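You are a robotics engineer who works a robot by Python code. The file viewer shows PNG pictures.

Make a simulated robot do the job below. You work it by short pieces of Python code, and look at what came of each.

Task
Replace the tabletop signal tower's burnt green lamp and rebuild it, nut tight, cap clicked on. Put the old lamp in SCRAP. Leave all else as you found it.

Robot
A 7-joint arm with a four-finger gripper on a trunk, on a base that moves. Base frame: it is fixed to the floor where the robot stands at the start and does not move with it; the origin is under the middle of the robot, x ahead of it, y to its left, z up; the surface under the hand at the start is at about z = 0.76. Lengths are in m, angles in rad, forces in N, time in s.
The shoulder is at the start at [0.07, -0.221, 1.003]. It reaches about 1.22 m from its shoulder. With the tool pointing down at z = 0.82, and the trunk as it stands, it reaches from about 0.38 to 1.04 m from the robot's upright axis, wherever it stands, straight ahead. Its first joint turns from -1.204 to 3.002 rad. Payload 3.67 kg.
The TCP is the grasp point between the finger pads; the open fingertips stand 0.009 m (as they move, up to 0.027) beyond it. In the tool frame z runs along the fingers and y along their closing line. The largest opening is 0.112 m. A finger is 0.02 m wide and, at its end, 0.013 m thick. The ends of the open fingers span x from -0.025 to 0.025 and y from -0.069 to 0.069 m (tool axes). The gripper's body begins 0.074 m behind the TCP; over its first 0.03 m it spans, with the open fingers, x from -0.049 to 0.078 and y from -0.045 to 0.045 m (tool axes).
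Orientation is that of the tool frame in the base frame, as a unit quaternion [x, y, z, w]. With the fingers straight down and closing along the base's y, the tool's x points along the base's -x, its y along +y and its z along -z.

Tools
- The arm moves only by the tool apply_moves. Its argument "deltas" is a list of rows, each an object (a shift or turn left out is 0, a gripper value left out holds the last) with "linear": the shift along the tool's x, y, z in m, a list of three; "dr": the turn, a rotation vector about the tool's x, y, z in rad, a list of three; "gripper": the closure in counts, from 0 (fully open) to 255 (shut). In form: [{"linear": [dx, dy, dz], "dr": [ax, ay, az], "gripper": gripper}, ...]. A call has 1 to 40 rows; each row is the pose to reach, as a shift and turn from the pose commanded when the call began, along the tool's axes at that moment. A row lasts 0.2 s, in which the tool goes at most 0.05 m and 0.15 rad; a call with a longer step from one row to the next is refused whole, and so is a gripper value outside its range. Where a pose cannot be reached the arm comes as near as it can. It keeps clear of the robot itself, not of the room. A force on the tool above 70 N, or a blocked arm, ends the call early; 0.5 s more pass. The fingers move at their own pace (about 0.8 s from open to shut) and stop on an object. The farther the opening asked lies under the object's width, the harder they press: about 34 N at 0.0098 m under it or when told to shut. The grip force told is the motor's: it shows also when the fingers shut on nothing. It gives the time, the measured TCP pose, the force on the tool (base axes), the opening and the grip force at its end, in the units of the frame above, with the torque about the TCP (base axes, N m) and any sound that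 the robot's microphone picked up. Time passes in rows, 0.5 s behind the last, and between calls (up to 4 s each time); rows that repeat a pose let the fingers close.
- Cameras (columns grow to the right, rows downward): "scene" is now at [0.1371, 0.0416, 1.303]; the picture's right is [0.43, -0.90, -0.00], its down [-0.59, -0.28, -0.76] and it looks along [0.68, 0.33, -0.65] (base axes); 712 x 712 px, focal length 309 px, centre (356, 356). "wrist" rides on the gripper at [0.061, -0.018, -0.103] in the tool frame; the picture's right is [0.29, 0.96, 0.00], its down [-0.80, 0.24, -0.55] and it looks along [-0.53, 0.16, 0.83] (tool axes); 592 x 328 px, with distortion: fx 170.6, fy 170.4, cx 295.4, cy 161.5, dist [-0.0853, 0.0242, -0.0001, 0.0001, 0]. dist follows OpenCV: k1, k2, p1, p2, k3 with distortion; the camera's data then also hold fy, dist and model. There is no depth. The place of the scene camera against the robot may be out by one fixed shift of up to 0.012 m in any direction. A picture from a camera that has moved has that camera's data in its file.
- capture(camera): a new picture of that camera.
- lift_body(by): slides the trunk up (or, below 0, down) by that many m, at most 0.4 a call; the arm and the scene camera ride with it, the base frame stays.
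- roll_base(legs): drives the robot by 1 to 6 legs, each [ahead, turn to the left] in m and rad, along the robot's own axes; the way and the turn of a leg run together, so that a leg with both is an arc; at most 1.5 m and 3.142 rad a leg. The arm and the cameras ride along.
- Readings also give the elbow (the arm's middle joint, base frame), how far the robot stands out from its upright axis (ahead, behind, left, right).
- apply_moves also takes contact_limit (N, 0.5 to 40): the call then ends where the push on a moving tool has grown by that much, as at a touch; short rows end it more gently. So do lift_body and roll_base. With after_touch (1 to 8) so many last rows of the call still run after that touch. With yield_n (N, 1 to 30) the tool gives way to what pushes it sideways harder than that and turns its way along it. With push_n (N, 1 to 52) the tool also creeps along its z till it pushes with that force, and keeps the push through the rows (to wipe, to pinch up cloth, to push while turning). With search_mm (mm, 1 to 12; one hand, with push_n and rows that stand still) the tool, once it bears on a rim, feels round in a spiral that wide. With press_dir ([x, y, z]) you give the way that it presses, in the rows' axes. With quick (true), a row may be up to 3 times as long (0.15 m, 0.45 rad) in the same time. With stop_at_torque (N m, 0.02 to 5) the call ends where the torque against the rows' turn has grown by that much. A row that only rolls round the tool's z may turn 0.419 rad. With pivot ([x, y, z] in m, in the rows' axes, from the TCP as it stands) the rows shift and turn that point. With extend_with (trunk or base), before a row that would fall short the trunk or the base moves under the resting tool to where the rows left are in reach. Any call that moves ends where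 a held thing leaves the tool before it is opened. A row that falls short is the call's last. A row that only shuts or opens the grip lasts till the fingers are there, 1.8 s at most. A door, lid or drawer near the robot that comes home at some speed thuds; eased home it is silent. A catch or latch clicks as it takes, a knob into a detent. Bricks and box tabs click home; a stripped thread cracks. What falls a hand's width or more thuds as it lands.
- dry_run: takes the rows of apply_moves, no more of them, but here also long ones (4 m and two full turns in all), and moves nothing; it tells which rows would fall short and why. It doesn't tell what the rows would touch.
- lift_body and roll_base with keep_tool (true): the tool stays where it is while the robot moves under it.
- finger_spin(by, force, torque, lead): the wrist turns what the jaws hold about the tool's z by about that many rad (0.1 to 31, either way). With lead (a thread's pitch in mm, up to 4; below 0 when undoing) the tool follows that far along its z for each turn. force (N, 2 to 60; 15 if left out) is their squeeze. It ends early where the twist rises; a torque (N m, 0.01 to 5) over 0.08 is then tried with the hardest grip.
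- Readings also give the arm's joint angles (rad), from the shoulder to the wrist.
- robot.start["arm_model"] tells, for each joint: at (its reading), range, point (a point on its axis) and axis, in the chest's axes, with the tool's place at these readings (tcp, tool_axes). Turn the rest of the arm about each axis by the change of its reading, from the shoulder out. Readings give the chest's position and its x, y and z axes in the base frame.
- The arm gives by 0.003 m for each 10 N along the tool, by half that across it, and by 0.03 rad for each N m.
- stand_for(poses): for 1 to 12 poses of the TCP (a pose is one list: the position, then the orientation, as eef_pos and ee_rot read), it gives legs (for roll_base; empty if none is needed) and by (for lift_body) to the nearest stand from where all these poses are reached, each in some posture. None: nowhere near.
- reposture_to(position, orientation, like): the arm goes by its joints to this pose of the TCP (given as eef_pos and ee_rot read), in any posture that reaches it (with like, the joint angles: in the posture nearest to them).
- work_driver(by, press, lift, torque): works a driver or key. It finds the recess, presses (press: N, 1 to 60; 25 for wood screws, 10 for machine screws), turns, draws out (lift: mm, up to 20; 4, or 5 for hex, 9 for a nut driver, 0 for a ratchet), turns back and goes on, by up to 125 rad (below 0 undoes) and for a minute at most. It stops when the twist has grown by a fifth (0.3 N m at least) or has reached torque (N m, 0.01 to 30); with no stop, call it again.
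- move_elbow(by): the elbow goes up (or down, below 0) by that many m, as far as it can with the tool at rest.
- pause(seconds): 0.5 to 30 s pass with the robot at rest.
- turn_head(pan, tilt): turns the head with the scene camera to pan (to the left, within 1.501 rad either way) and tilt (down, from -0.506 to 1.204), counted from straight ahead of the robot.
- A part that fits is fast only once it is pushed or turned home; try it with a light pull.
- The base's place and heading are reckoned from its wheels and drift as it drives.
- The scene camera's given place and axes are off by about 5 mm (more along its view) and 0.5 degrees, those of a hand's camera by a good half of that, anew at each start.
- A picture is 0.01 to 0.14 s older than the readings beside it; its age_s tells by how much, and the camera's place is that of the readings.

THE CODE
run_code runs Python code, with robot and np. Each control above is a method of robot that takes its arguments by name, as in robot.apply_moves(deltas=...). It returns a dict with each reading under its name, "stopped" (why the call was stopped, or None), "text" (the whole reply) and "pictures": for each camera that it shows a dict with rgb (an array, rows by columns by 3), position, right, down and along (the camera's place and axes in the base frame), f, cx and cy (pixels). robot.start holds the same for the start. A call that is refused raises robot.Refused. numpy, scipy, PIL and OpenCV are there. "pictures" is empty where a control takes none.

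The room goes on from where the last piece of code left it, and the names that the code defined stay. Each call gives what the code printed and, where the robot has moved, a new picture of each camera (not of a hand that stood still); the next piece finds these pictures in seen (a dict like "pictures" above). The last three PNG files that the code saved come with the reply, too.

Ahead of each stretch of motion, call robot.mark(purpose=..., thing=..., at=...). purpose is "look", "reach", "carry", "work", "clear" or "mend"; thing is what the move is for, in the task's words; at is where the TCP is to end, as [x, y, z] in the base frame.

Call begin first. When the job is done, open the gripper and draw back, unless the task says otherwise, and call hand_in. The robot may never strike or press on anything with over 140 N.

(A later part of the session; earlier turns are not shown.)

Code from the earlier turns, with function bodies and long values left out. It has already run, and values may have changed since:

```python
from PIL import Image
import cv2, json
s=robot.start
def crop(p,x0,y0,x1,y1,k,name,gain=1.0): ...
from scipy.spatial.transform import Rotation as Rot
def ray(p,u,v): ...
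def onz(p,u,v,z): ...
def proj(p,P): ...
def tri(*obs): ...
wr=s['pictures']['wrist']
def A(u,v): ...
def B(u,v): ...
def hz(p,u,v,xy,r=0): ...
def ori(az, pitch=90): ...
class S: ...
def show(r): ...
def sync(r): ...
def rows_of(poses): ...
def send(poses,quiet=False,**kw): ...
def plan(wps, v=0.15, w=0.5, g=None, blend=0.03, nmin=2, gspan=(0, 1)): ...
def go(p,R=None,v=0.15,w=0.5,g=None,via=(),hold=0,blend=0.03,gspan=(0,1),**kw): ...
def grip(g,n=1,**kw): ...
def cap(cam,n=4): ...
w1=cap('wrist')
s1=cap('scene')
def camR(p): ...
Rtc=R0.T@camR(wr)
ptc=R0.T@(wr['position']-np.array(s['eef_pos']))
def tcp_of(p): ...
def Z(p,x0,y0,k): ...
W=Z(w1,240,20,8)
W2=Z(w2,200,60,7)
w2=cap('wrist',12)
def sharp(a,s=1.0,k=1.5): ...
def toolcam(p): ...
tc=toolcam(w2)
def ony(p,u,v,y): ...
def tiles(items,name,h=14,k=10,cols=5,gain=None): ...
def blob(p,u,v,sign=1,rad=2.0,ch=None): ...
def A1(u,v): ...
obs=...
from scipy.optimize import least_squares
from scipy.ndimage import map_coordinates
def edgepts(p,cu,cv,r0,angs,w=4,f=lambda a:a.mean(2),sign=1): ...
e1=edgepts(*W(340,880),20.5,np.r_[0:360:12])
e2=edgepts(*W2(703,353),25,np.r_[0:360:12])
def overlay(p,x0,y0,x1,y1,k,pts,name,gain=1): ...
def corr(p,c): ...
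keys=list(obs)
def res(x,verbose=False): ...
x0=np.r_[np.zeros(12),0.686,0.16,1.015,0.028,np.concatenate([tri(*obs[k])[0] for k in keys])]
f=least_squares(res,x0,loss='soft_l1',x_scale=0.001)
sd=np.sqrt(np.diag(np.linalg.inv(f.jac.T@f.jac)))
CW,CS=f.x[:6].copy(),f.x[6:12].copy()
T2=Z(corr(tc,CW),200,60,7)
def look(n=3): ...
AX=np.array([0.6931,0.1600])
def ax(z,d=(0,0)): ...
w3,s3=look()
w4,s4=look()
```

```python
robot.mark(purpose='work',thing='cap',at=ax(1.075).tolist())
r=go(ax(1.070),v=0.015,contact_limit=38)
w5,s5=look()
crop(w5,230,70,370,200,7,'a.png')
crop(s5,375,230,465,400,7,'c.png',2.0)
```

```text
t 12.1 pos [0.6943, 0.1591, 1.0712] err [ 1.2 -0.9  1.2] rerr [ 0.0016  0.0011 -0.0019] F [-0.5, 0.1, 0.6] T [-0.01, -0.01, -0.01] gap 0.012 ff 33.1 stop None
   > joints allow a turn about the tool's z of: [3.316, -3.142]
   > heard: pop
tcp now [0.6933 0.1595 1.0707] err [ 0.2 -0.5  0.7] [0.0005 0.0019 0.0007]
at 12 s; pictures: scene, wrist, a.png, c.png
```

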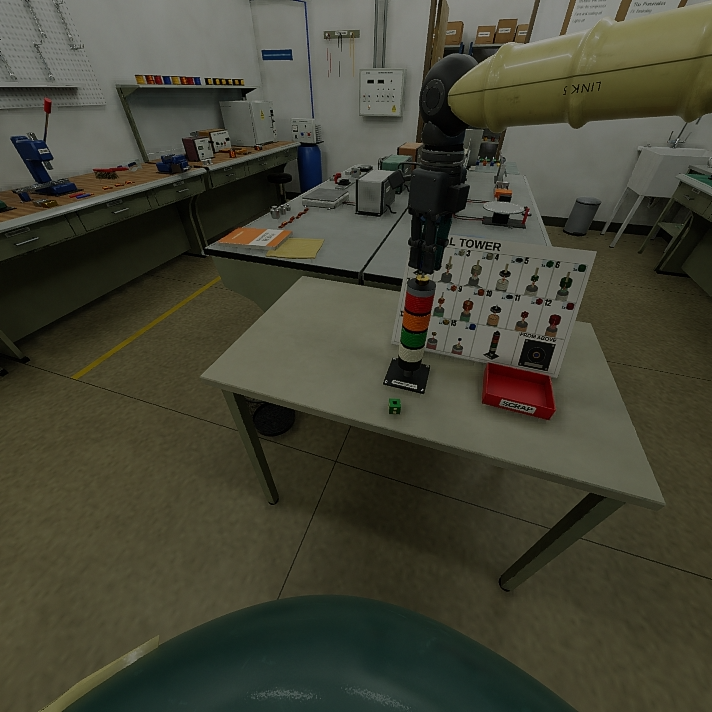

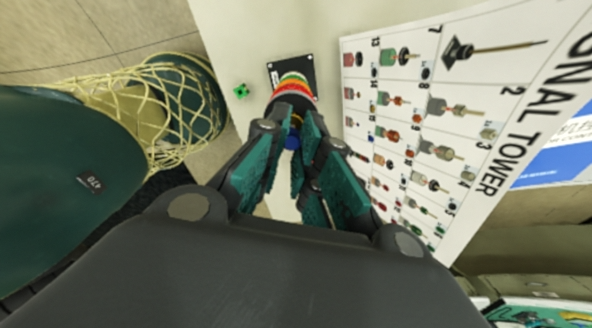

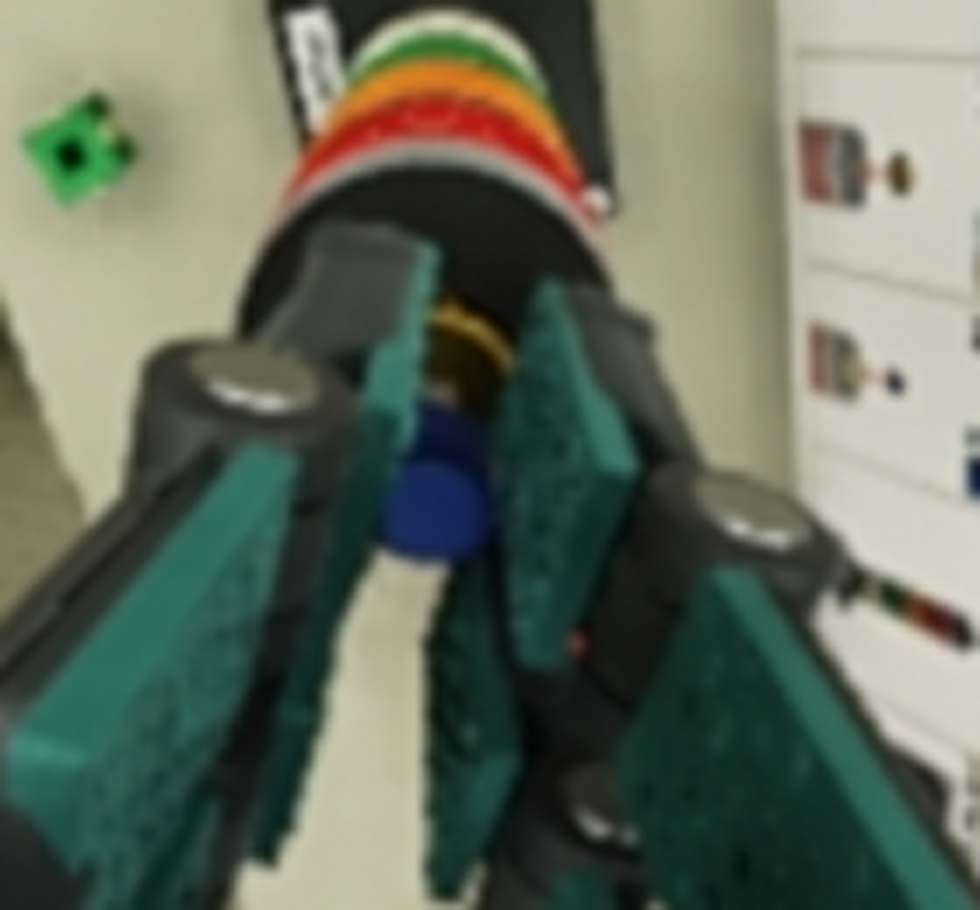

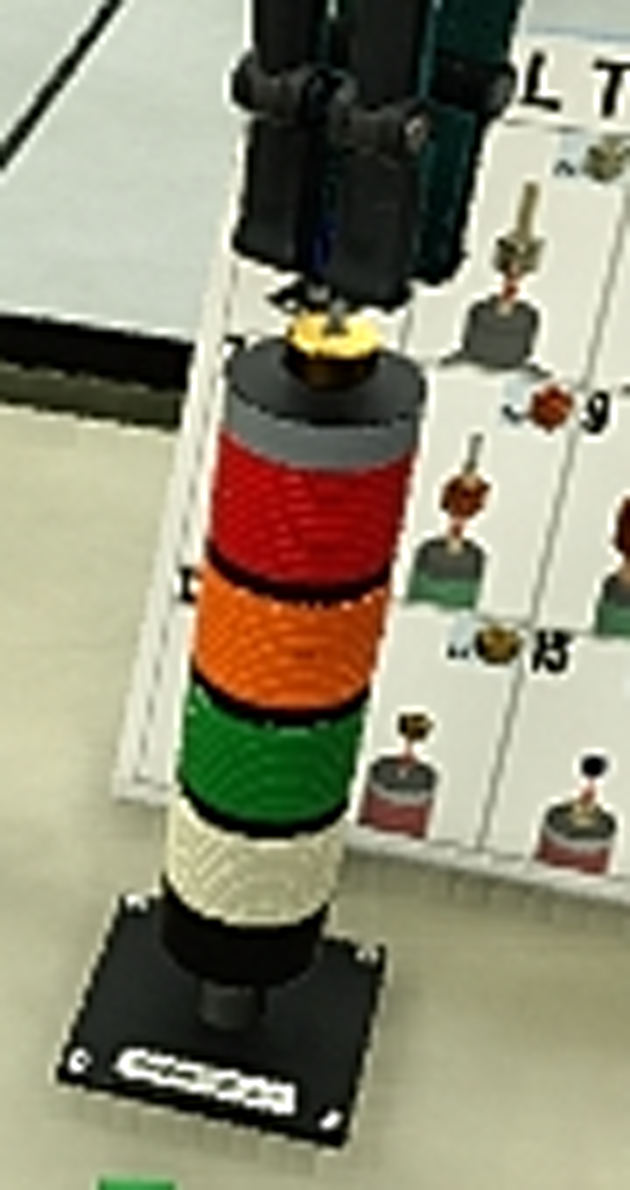

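```python
PCAP=np.array([0.61,-0.05]);PNUT=np.array([0.605,0.02])
robot.mark(purpose='carry',thing='cap',at=[*PCAP,0.79])
r=go([*PCAP,0.80],via=[(ax(1.085),None),([0.615,-0.03,1.07],None),([*PCAP,0.9],None)],v=0.2,blend=0.06)
r=go([*PCAP,0.783],v=0.008,contact_limit=2.5)
print(r['joint angles'],r['elbow'],r['chest position'])
w6,s6=look()
crop(w6,230,70,370,200,7,'a.png')
```

```text
t 15.8 pos [0.61, -0.0505, 0.7993] err [ 0.  -0.5 -0.7] rerr [ 0.0028 -0.0005  0.0009] F [0.2, -0.1, -0.7] T [0.0, -0.04, 0.02] gap 0.012 ff 33.1 stop None
   > joints allow a turn about the tool's z of: [3.665, -3.142]
t 18.8 pos [0.6096, -0.0509, 0.7868] err [-0.4 -0.9  3.8] rerr [0.0016 0.0011 0.0009] F [-0.6, 0.8, 1.0] T [-0.02, 0.0, 0.02] gap 0.012 ff 33.0 stop stopped in row 13: the force on the tool changed by as much as was asked; the commanded pose now lies on the row's line, as far along as the tool got
   > joints allow a turn about the tool's z of: [3.665, -3.142]
   > stopped in row 13: the force on the tool changed by as much as was asked; the commanded pose now lies on the row's line, as far along as the tool got
[2.117, 0.532, 0.948, 2.089, 1.855, 1.082, 0.113] [0.4792, -0.4627, 1.2226] [-0.0006, -0.0012, 1.0032]
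tcp now [ 0.609  -0.0505  0.7868] err [-0.6  0.4  0. ] [-0.002  -0.0015  0.0014]
at 19 s; pictures: scene, wrist, a.png
```

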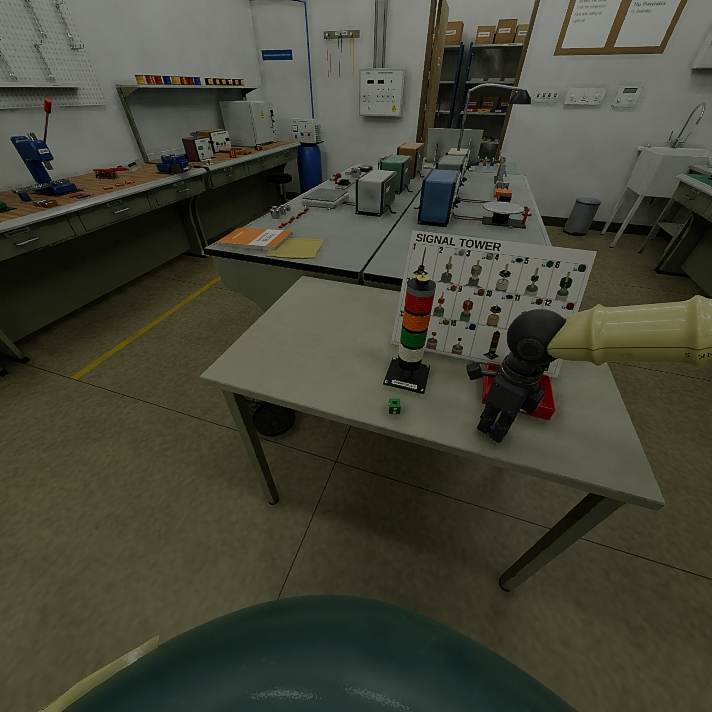

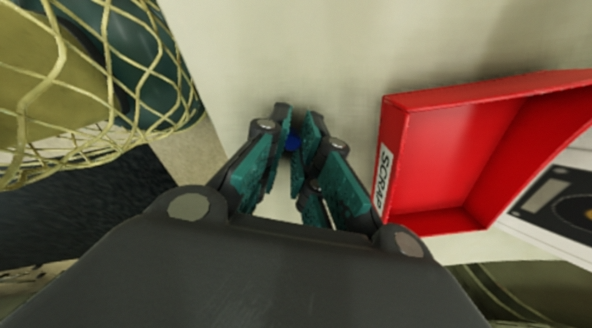

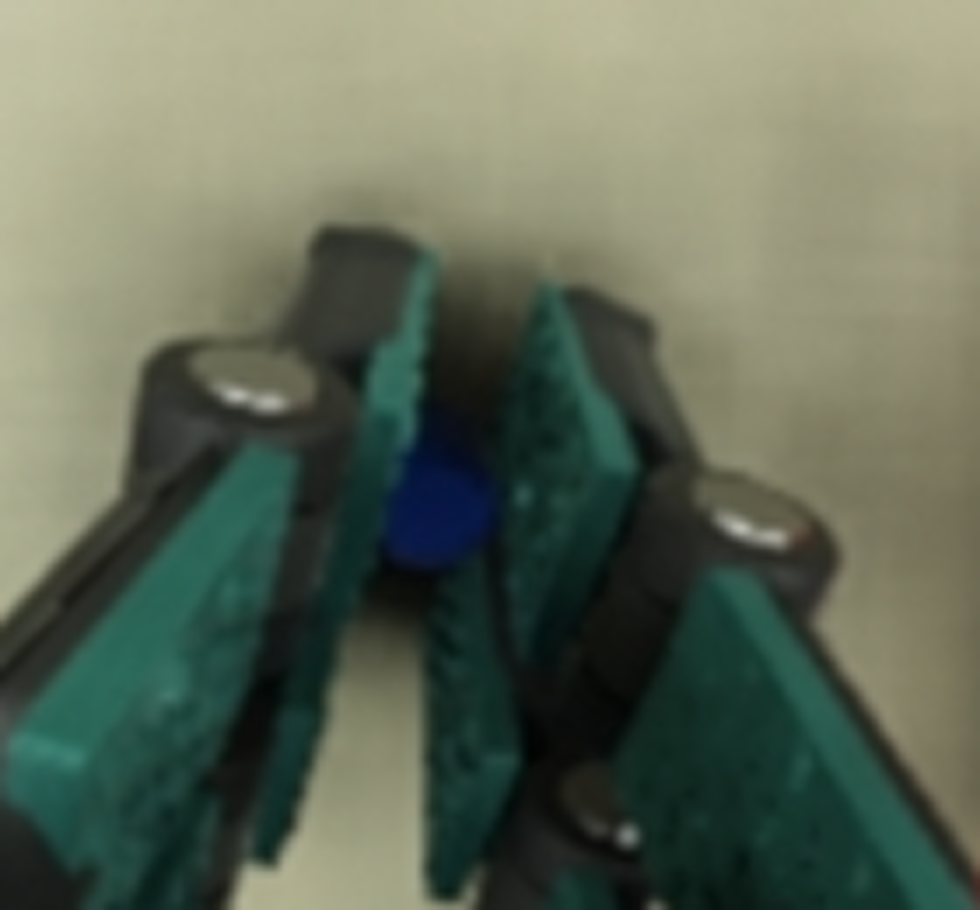

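```python
S.p=np.array([*PCAP,0.7868]);S.R=ori(70)
def send(poses,quiet=False,**kw):
    p0,R0_=S.p.copy(),S.R
    r=robot.apply_moves(deltas=rows_of(poses),**kw)
    S.p=np.array(poses[-1][0],float);S.R=poses[-1][1];n=len(poses)
    if r['stopped']:
        import re
        m=re.search(r'row (\d+)',r['stopped']);n=int(m.group(1)) if m else n
        if "lies on the row's line" in r['stopped']:
            a=np.array(poses[n-2][0]) if n>1 else p0;b=np.array(poses[n-1][0]);d=b-a
            if np.linalg.norm(d)>1e-7:
                d/=np.linalg.norm(d);S.p=a+d*((np.array(r['eef_pos'])-a)@d)
            else:S.p=b
            S.R=poses[n-1][1]
        else: sync(r)
    for _,_,g in poses[:n]:
        if g is not None:S.g=g
    S.last=r;S.log.append(r)
    if not quiet: show(r)
    return r
robot.mark(purpose='clear',thing='cap',at=[*PCAP,0.83])
ps=[(S.p,S.R,215),(S.p,S.R,195),(S.p,S.R,175)]
S.g=175
ps+=plan([([*PCAP,0.83],None)],v=0.1,g=165)
r=send(ps)
w7,s7=look()
crop(w7,230,70,370,200,6,'b.png')
crop(s7,395,255,450,315,14,'c.png',2.0)
robot.mark(purpose='reach',thing='nut',at=ax(1.042).tolist())
r=go(ax(1.07),via=[([0.615,-0.02,1.08],None),(ax(1.10),None)],v=0.2,blend=0.06)
w8,s8=look()
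overlay(w8,230,70,370,200,8,proj(w8,[ax(1.031),ax(1.023),ax(1.010)]),'a.png')
```

```text
t 21.2 pos [0.6094, -0.049, 0.8305] err [-0.6  1.   0.5] rerr [0.0016 0.0011 0.0009] F [-0.3, 0.1, 1.0] T [0.03, 0.03, -0.02] gap 0.0379 ff 0.0 stop None
   > joints allow a turn about the tool's z of: [3.665, -3.142]
tcp now [ 0.6098 -0.0498  0.8292] err [-0.2  0.2 -0.8] [0.0012 0.0019 0.0012]
t 24.6 pos [0.6936, 0.1601, 1.0696] err [ 0.5  0.1 -0.4] rerr [0.0016 0.0011 0.0009] F [-0.9, -0.2, 0.5] T [0.04, -0.03, 0.0] gap 0.0379 ff 0.2 stop None
   > joints allow a turn about the tool's z of: [3.316, -3.142]
tcp now [0.6916 0.1615 1.0688] err [-1.5  1.5 -1.2] [0.0017 0.0032 0.0022]
at 25 s; pictures: scene, wrist, b.png, c.png, a.png
```

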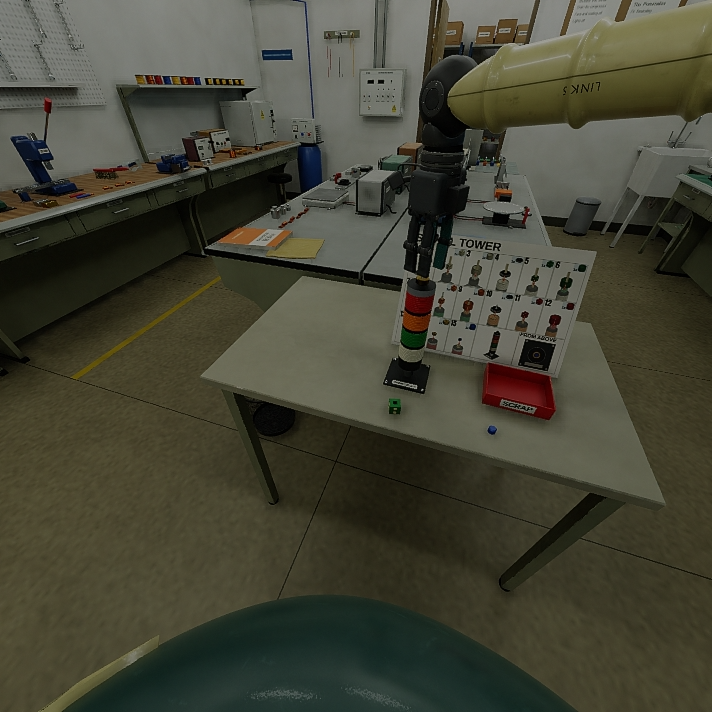

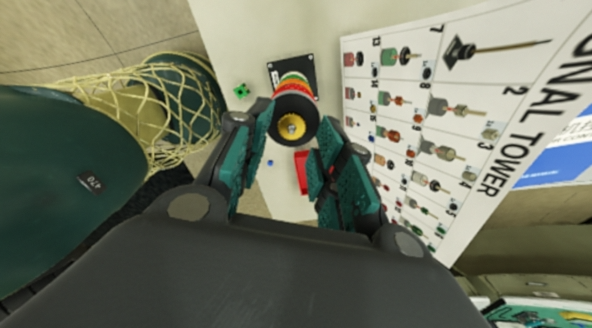

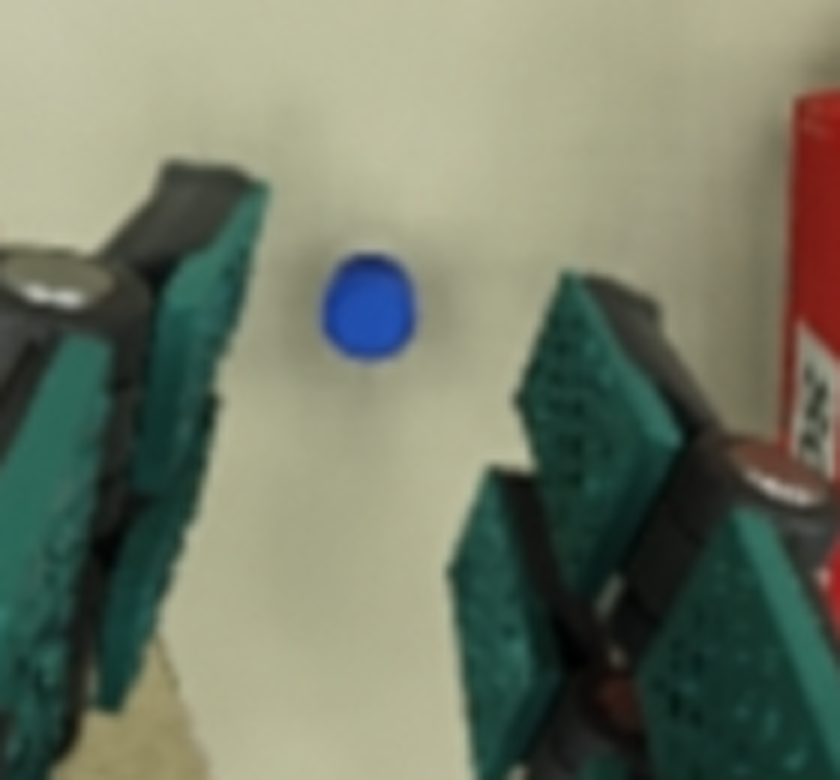

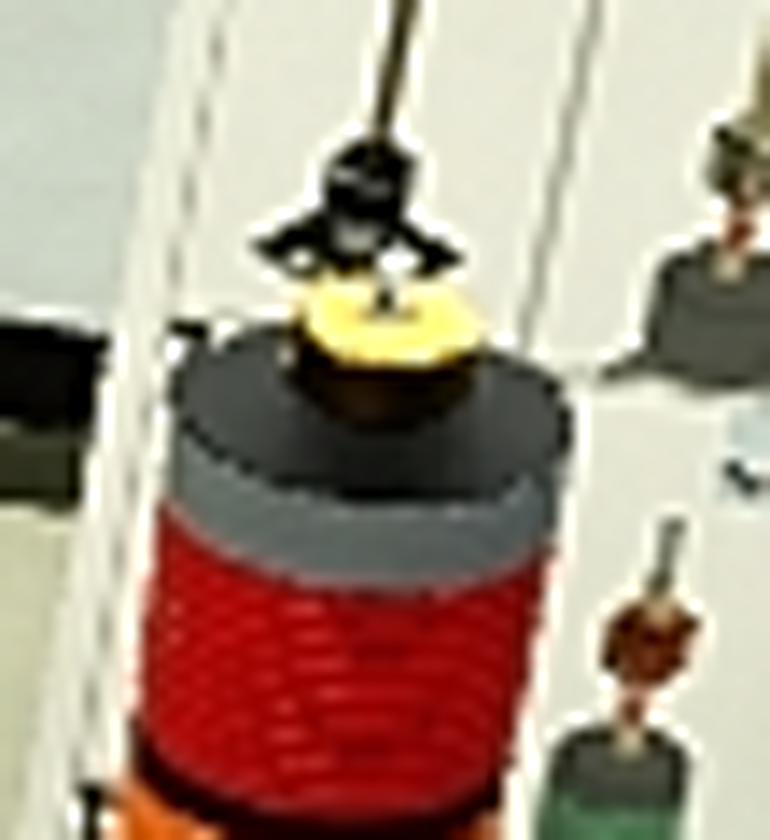

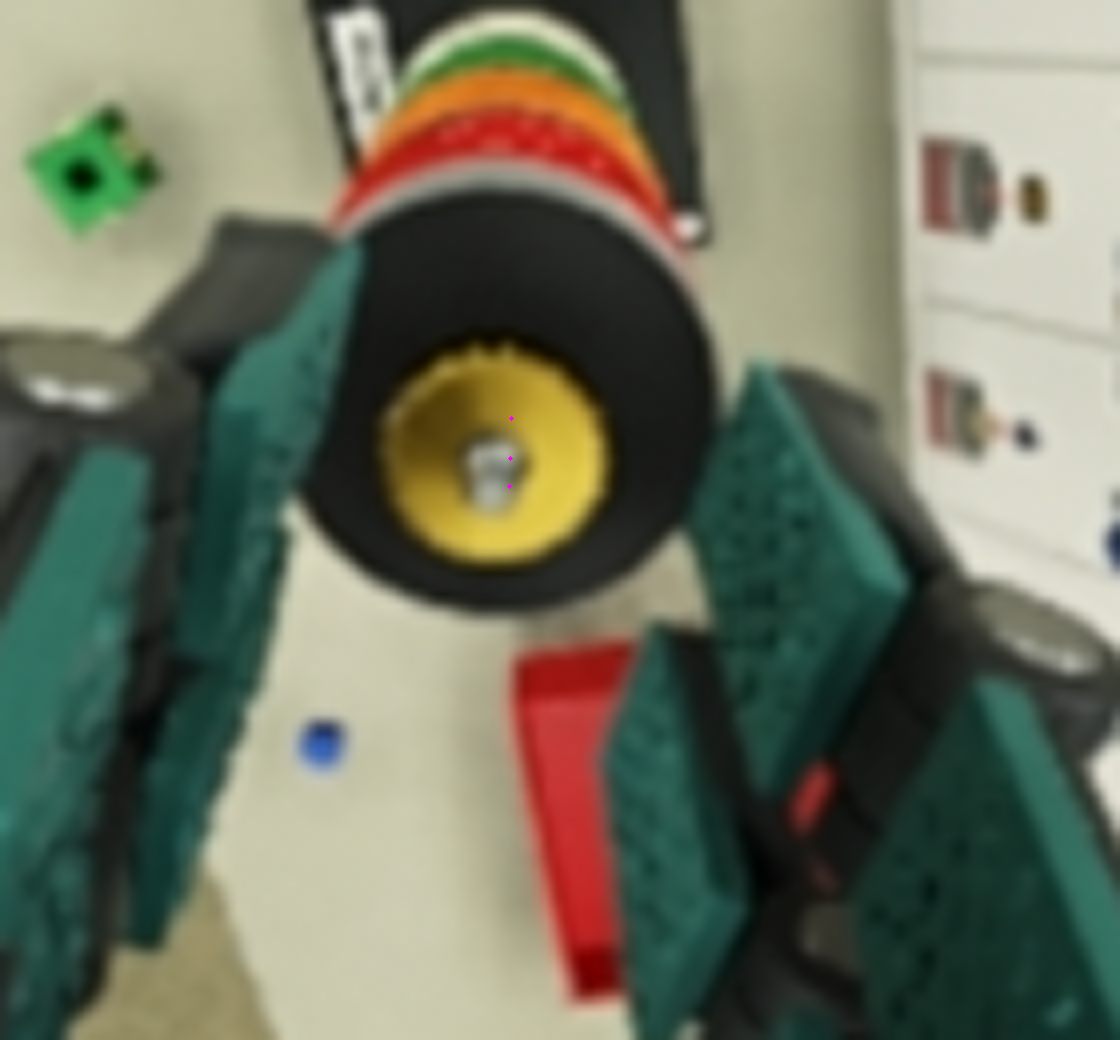

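```python
def at_cmd(w,P,R):
    q=dict(w);q['position']=P+R.apply(ptc);q['right'],q['down'],q['along']=(R.as_matrix()@Rtc).T;return q
def look(n=3):
    w,sn=cap('wrist',n),cap('scene',n);P,R=tcp_of(w)
    w=corr(at_cmd(w,S.p,S.R),CW);w['P'],w['R'],w['Pm']=S.p.copy(),S.R,P;sn=corr(sn,CS)
    print('tcp now',P,'err',np.round((P-S.p)*1e3,1),np.round((R*S.R.inv()).as_rotvec(),4))
    return w,sn
am=s['arm_model']
def fk(r):
    q=np.array(r['joint angles'])-am['at'];T=np.eye(4);pts=[]
    for d,p,a in zip(q,am['point'],am['axis']):
        a=np.array(a)/np.linalg.norm(a);pts.append((T@np.r_[p,1])[:3]);M=np.eye(4);M[:3,:3]=Rot.from_rotvec(a*d).as_matrix();M[:3,3]=p-M[:3,:3]@p;T=T@M
    C=np.array(r['chest axes']).T;c=np.array(r['chest position'])
    return c+C@(T@np.r_[am['tcp'],1])[:3],c+np.array(pts)@C.T
for r in S.log: print(fk(r)[0],r['eef_pos'])
r=go(ax(1.042),v=0.05)
w9,s9=look()
r=send([(S.p,S.R,g) for g in (185,200,215,215)])
w10,s10=look()
overlay(w9,230,70,370,200,8,proj(w9,[ax(1.031),ax(1.023),ax(1.010)]),'a.png')
crop(s10,385,230,465,320,12,'c.png',2.2)
```

```text
[0.6655 0.1737 1.1133] [0.6664, 0.1756, 1.1119]
[0.6827 0.1576 1.0926] [0.6844, 0.1583, 1.0913]
[0.6914 0.1582 1.0555] [0.6927, 0.1596, 1.0527]
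[0.6918 0.1597 1.055 ] [0.6934, 0.16, 1.053]
[0.6932 0.1597 1.0714] [0.6943, 0.1591, 1.0712]
[ 0.6098 -0.0507  0.8003] [0.61, -0.0505, 0.7993]
[ 0.6096 -0.0515  0.7882] [0.6096, -0.0509, 0.7868]
[ 0.6098 -0.0506  0.8311] [0.6094, -0.049, 0.8305]
[0.6917 0.1602 1.0705] [0.6936, 0.1601, 1.0696]
t 26.1 pos [0.6932, 0.1586, 1.0419] err [ 0.1 -1.4 -0.1] rerr [0.0016 0.0011 0.0009] F [0.6, -0.4, 0.1] T [0.03, -0.02, 0.03] gap 0.0379 ff 0.1 stop None
   > joints allow a turn about the tool's z of: [3.316, -3.142]
tcp now [0.6931 0.1596 1.0419] err [-0.  -0.4 -0.1] [0.0009 0.0008 0.0005]
t 27.7 pos [0.692, 0.1598, 1.0426] err [-1.1 -0.2  0.6] rerr [0.0016 0.0011 0.0009] F [-1.1, 0.7, 0.4] T [0.04, 0.02, -0.02] gap 0.0227 ff 14.2 stop None
   > mean force: [0.0, 0.52, -0.03]
   > joints allow a turn about the tool's z of: [3.316, -3.142]
tcp now [0.6933 0.1602 1.042 ] err [ 0.2  0.2 -0. ] [0.0024 0.0018 0.0019]
at 28 s; pictures: scene, wrist, a.png, c.png
```

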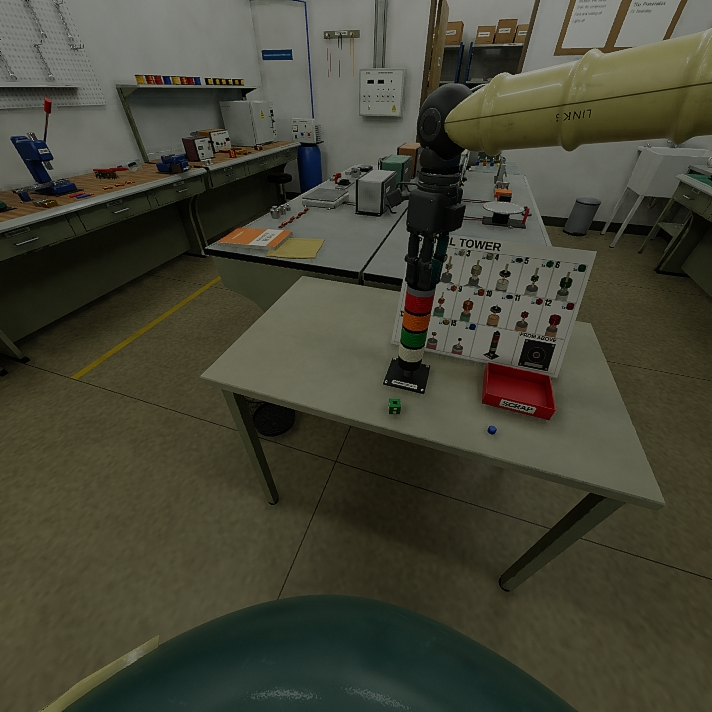

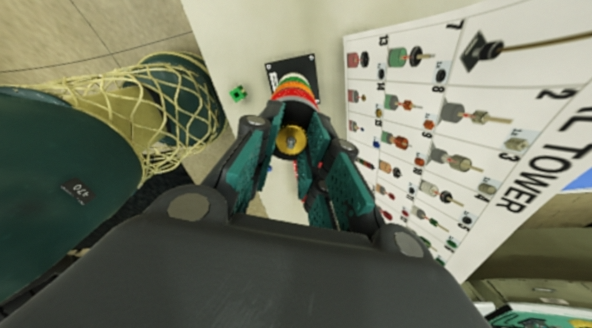

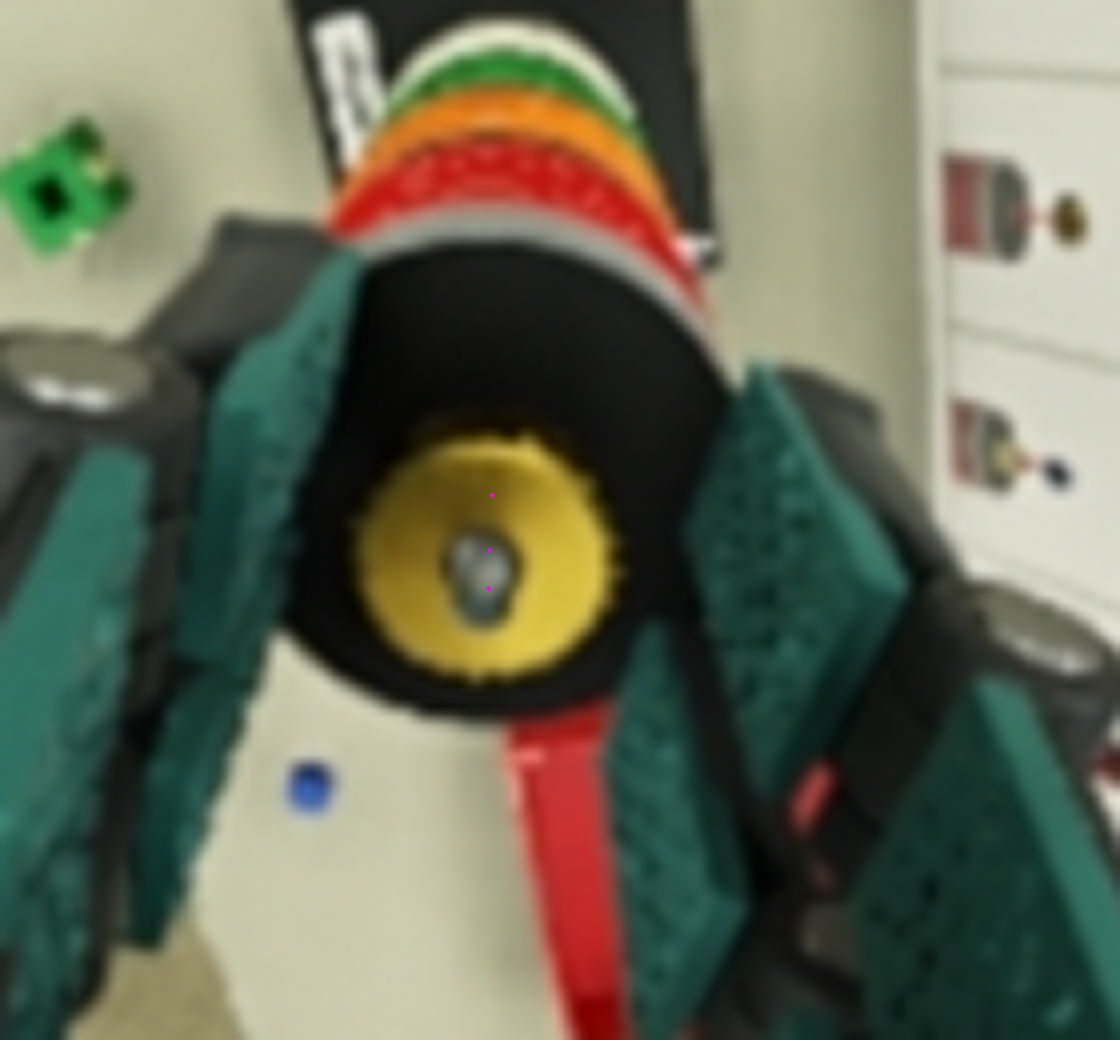

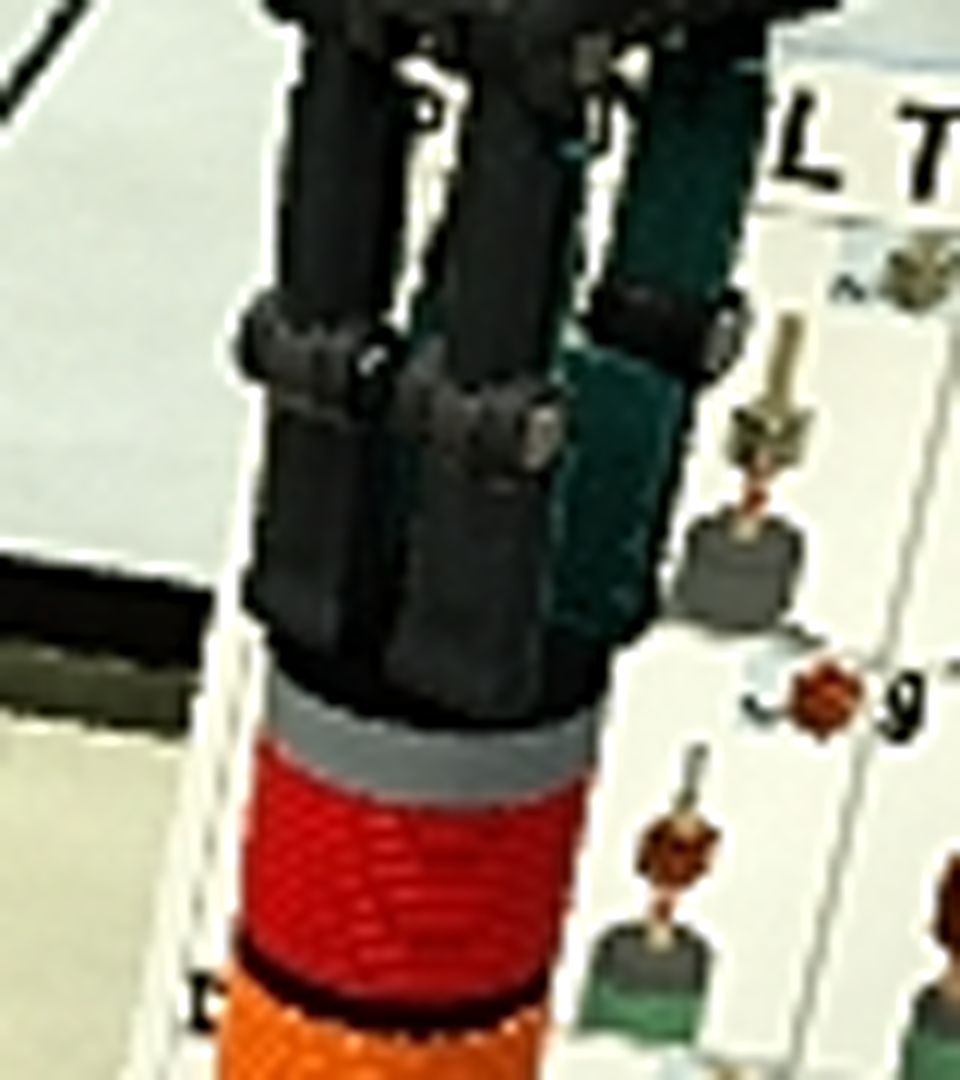

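```python
robot.mark(purpose='work',thing='nut',at=ax(1.05).tolist())
r=robot.finger_spin(by=-6.28,force=25,torque=1.0,lead=-1.25)
show(r);print(r['text'])
S.last=r
w11=cap('wrist');print(tcp_of(w11)[0],(tcp_of(w11)[1]*S.R.inv()).as_rotvec())
crop(w11,230,70,370,200,8,'a.png')
```

```text
t 47.1 pos [0.6921, 0.1607, 1.0451] err [-1.   0.7  3.1] rerr [ 0.0007 -0.0044  0.0037] F [0.5, 0.2, -0.7] T [-0.02, -0.02, 0.05] gap 0.0348 ff 0.1 stop None
   > mean force: [0.38, 0.35, -1.84]
   > fingers rolled: -6.283
   > strokes: 4
t: 47.1
eef_pos: [0.6921, 0.1607, 1.0451]
ee_rot: [0.818, 0.575, 0.002, 0.001]
force: [0.5, 0.2, -0.7]
mean force: [0.38, 0.35, -1.84]
torque: [-0.02, -0.02, 0.05]
finger_gap: 0.0348
finger_force: 0.1
joint angles: [2.215, 0.171, 1.251, 1.52, 2.215, 1.445, -0.023]
elbow: [0.4911, -0.2762, 1.3053]
trunk travel left (down, up): [-0.45, 0.39]
robot x, y, heading: [-0.0033, -0.0026, 0.0]
stands out: [0.746, 0.28, 0.3, 0.36]
chest position: [-0.0004, -0.0011, 1.0033]
chest axes: [[1.0, -0.0001, -0.0004], [0.0001, 1.0, 0.0002], [0.0004, -0.0002, 1.0]]
head pan, tilt: [0.449, 0.709]
fingers rolled: -6.283
strokes: 4
[0.6938 0.1608 1.0451] [-0.0008 -0.005   0.0027]
at 47 s; pictures: scene, wrist, a.png
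```

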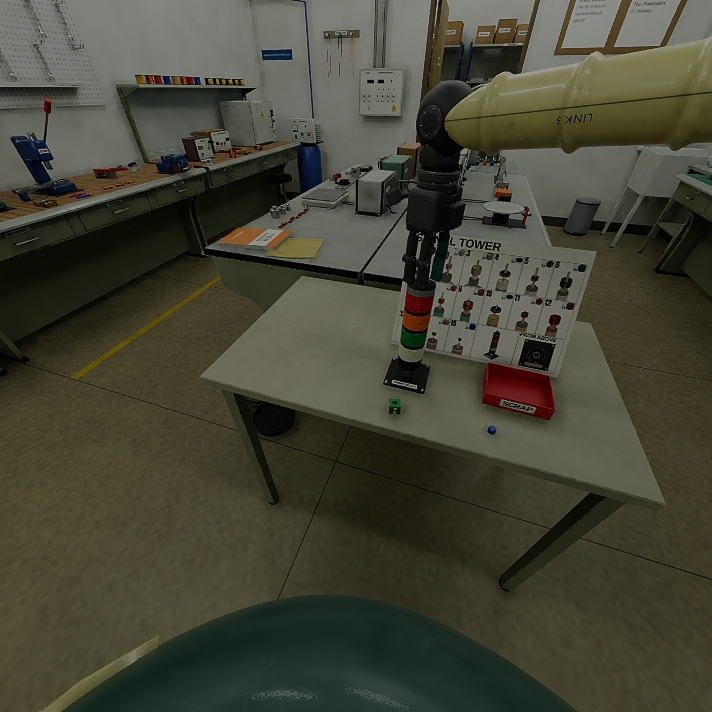

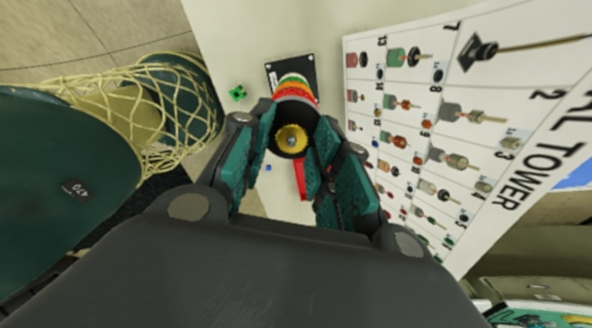

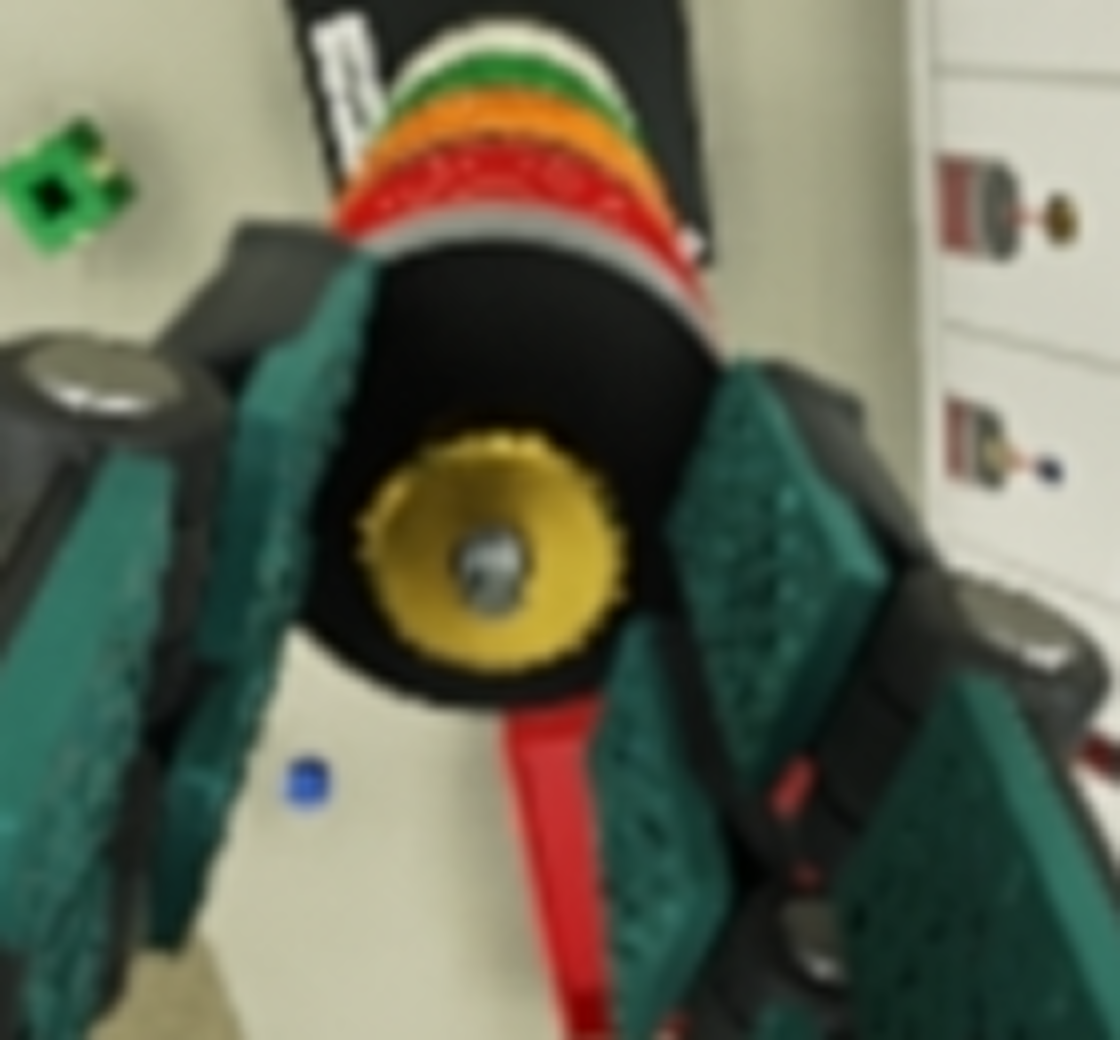

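```python
r=robot.finger_spin(by=-12.56,force=20,lead=-1.25)
show(r)
S.last=r
w12=cap('wrist');print(tcp_of(w12)[0],(tcp_of(w12)[1]*S.R.inv()).as_rotvec(),r['joint angles'])
crop(w12,230,70,370,200,8,'a.png')
crop(cap('scene'),385,230,465,320,10,'c.png',2.2)
```

```text
t 80.2 pos [0.6932, 0.1599, 1.0479] err [ 0.1 -0.1  5.9] rerr [-0.0166 -0.0043  0.0237] F [0.1, -0.7, -0.7] T [0.02, -0.03, -0.02] gap 0.0348 ff 0.1 stop None
   > mean force: [-0.61, 0.28, -1.0]
   > fingers rolled: -12.566
   > strokes: 6
[0.6933 0.1612 1.0484] [-0.0171 -0.0057  0.0243] [2.197, 0.169, 1.279, 1.508, 2.189, 1.484, -0.031]
at 80 s; pictures: scene, wrist, a.png, c.png
```

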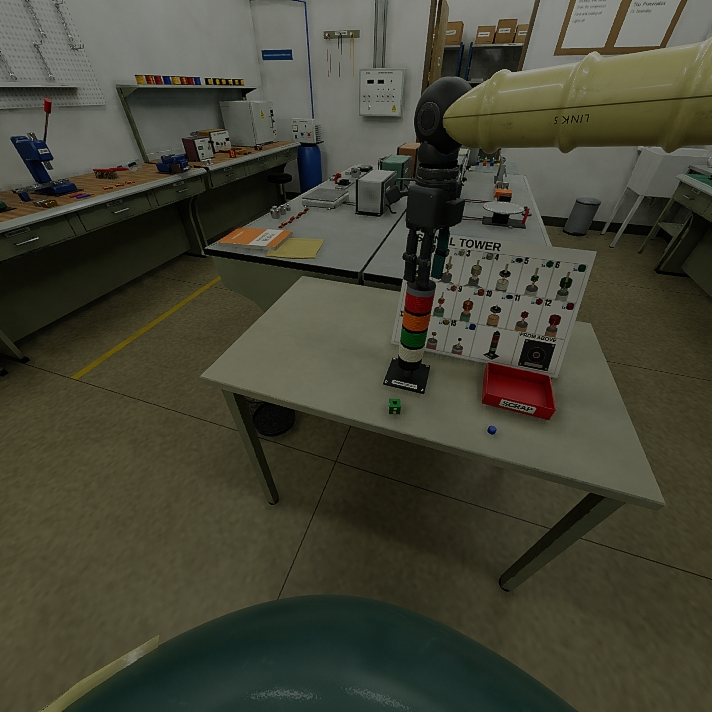

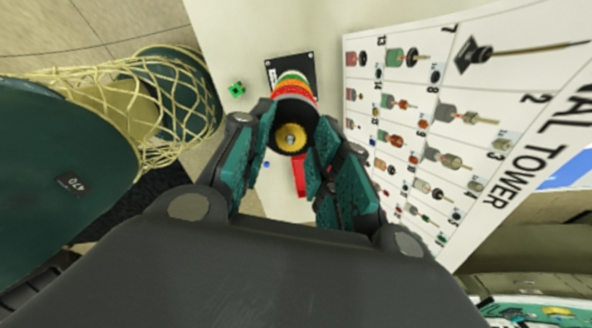

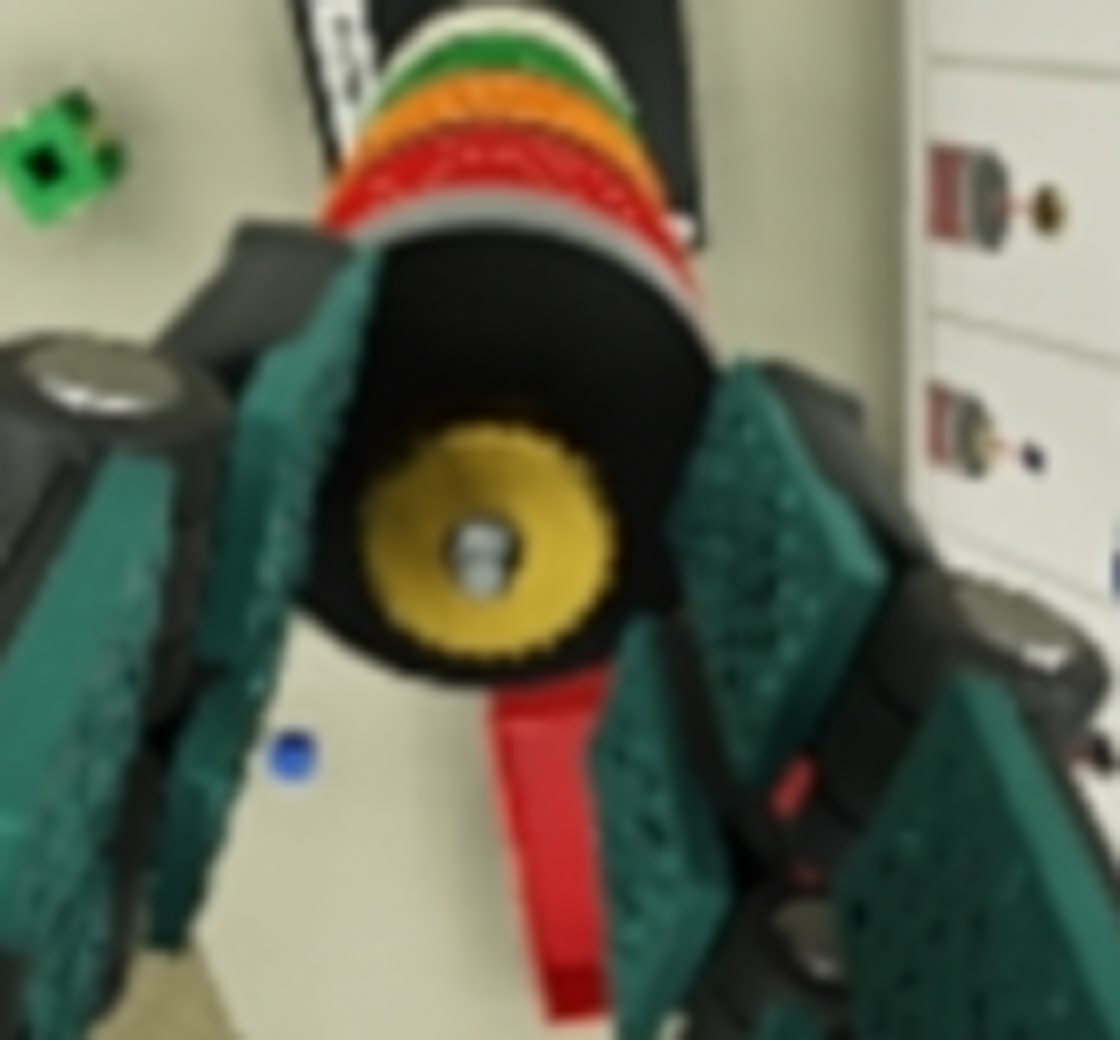

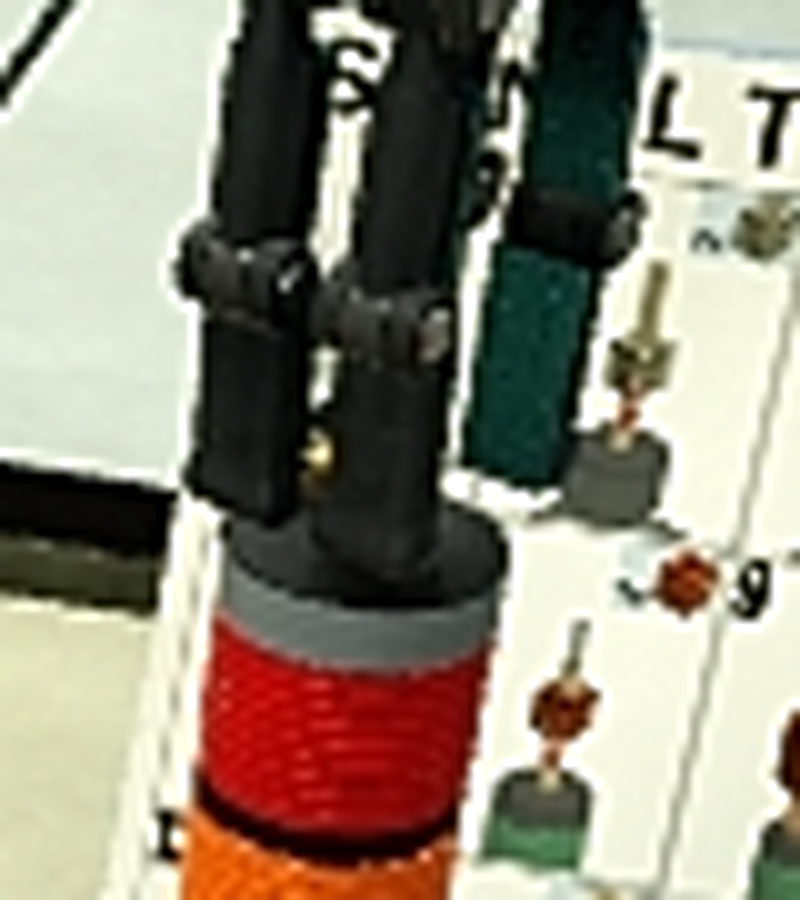

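```python
def resync(r,w):
    P,R=tcp_of(w);S.p=(P+np.array(r['eef_pos']))/2;S.R=Rot.concatenate([R,Rot.from_quat(r['ee_rot'])]).mean()
resync(S.last,w12)
r=go(ax(1.0452),ori(70),v=0.02)
r=robot.finger_spin(by=-25,force=20,lead=-1.0)
show(r);S.last=r
w13=cap('wrist');print(tcp_of(w13)[0],(tcp_of(w13)[1]*S.R.inv()).as_rotvec(),r['joint angles'])
crop(w13,230,70,370,200,8,'a.png')
crop(cap('scene'),385,230,465,320,10,'c.png',2.2)
```

```text
t 80.9 pos [0.692, 0.1604, 1.0456] err [-1.1  0.4  0.4] rerr [-0.0039  0.0021 -0.0019] F [0.0, -0.1, 0.3] T [0.01, -0.01, -0.02] gap 0.0348 ff 0.0 stop None
   > joints allow a turn about the tool's z of: [3.316, -3.142]
t 104.1 pos [0.6936, 0.1608, 1.0542] err [0.5 0.8 9. ] rerr [ 0.0049 -0.007   2.8024] F [-0.5, 0.7, 0.8] T [0.0, 0.0, -0.01] gap 0.0226 ff 33.5 stop it has come off its thread and is still held
   > fingers rolled: -9.076
   > strokes: 4
   > stopped: it has come off its thread and is still held
[0.6944 0.1602 1.0538] [ 0.0003 -0.0066  2.8029] [1.932, 0.204, 1.641, 1.504, 1.92, 1.728, -2.683]
at 104 s; pictures: scene, wrist, a.png, c.png
```

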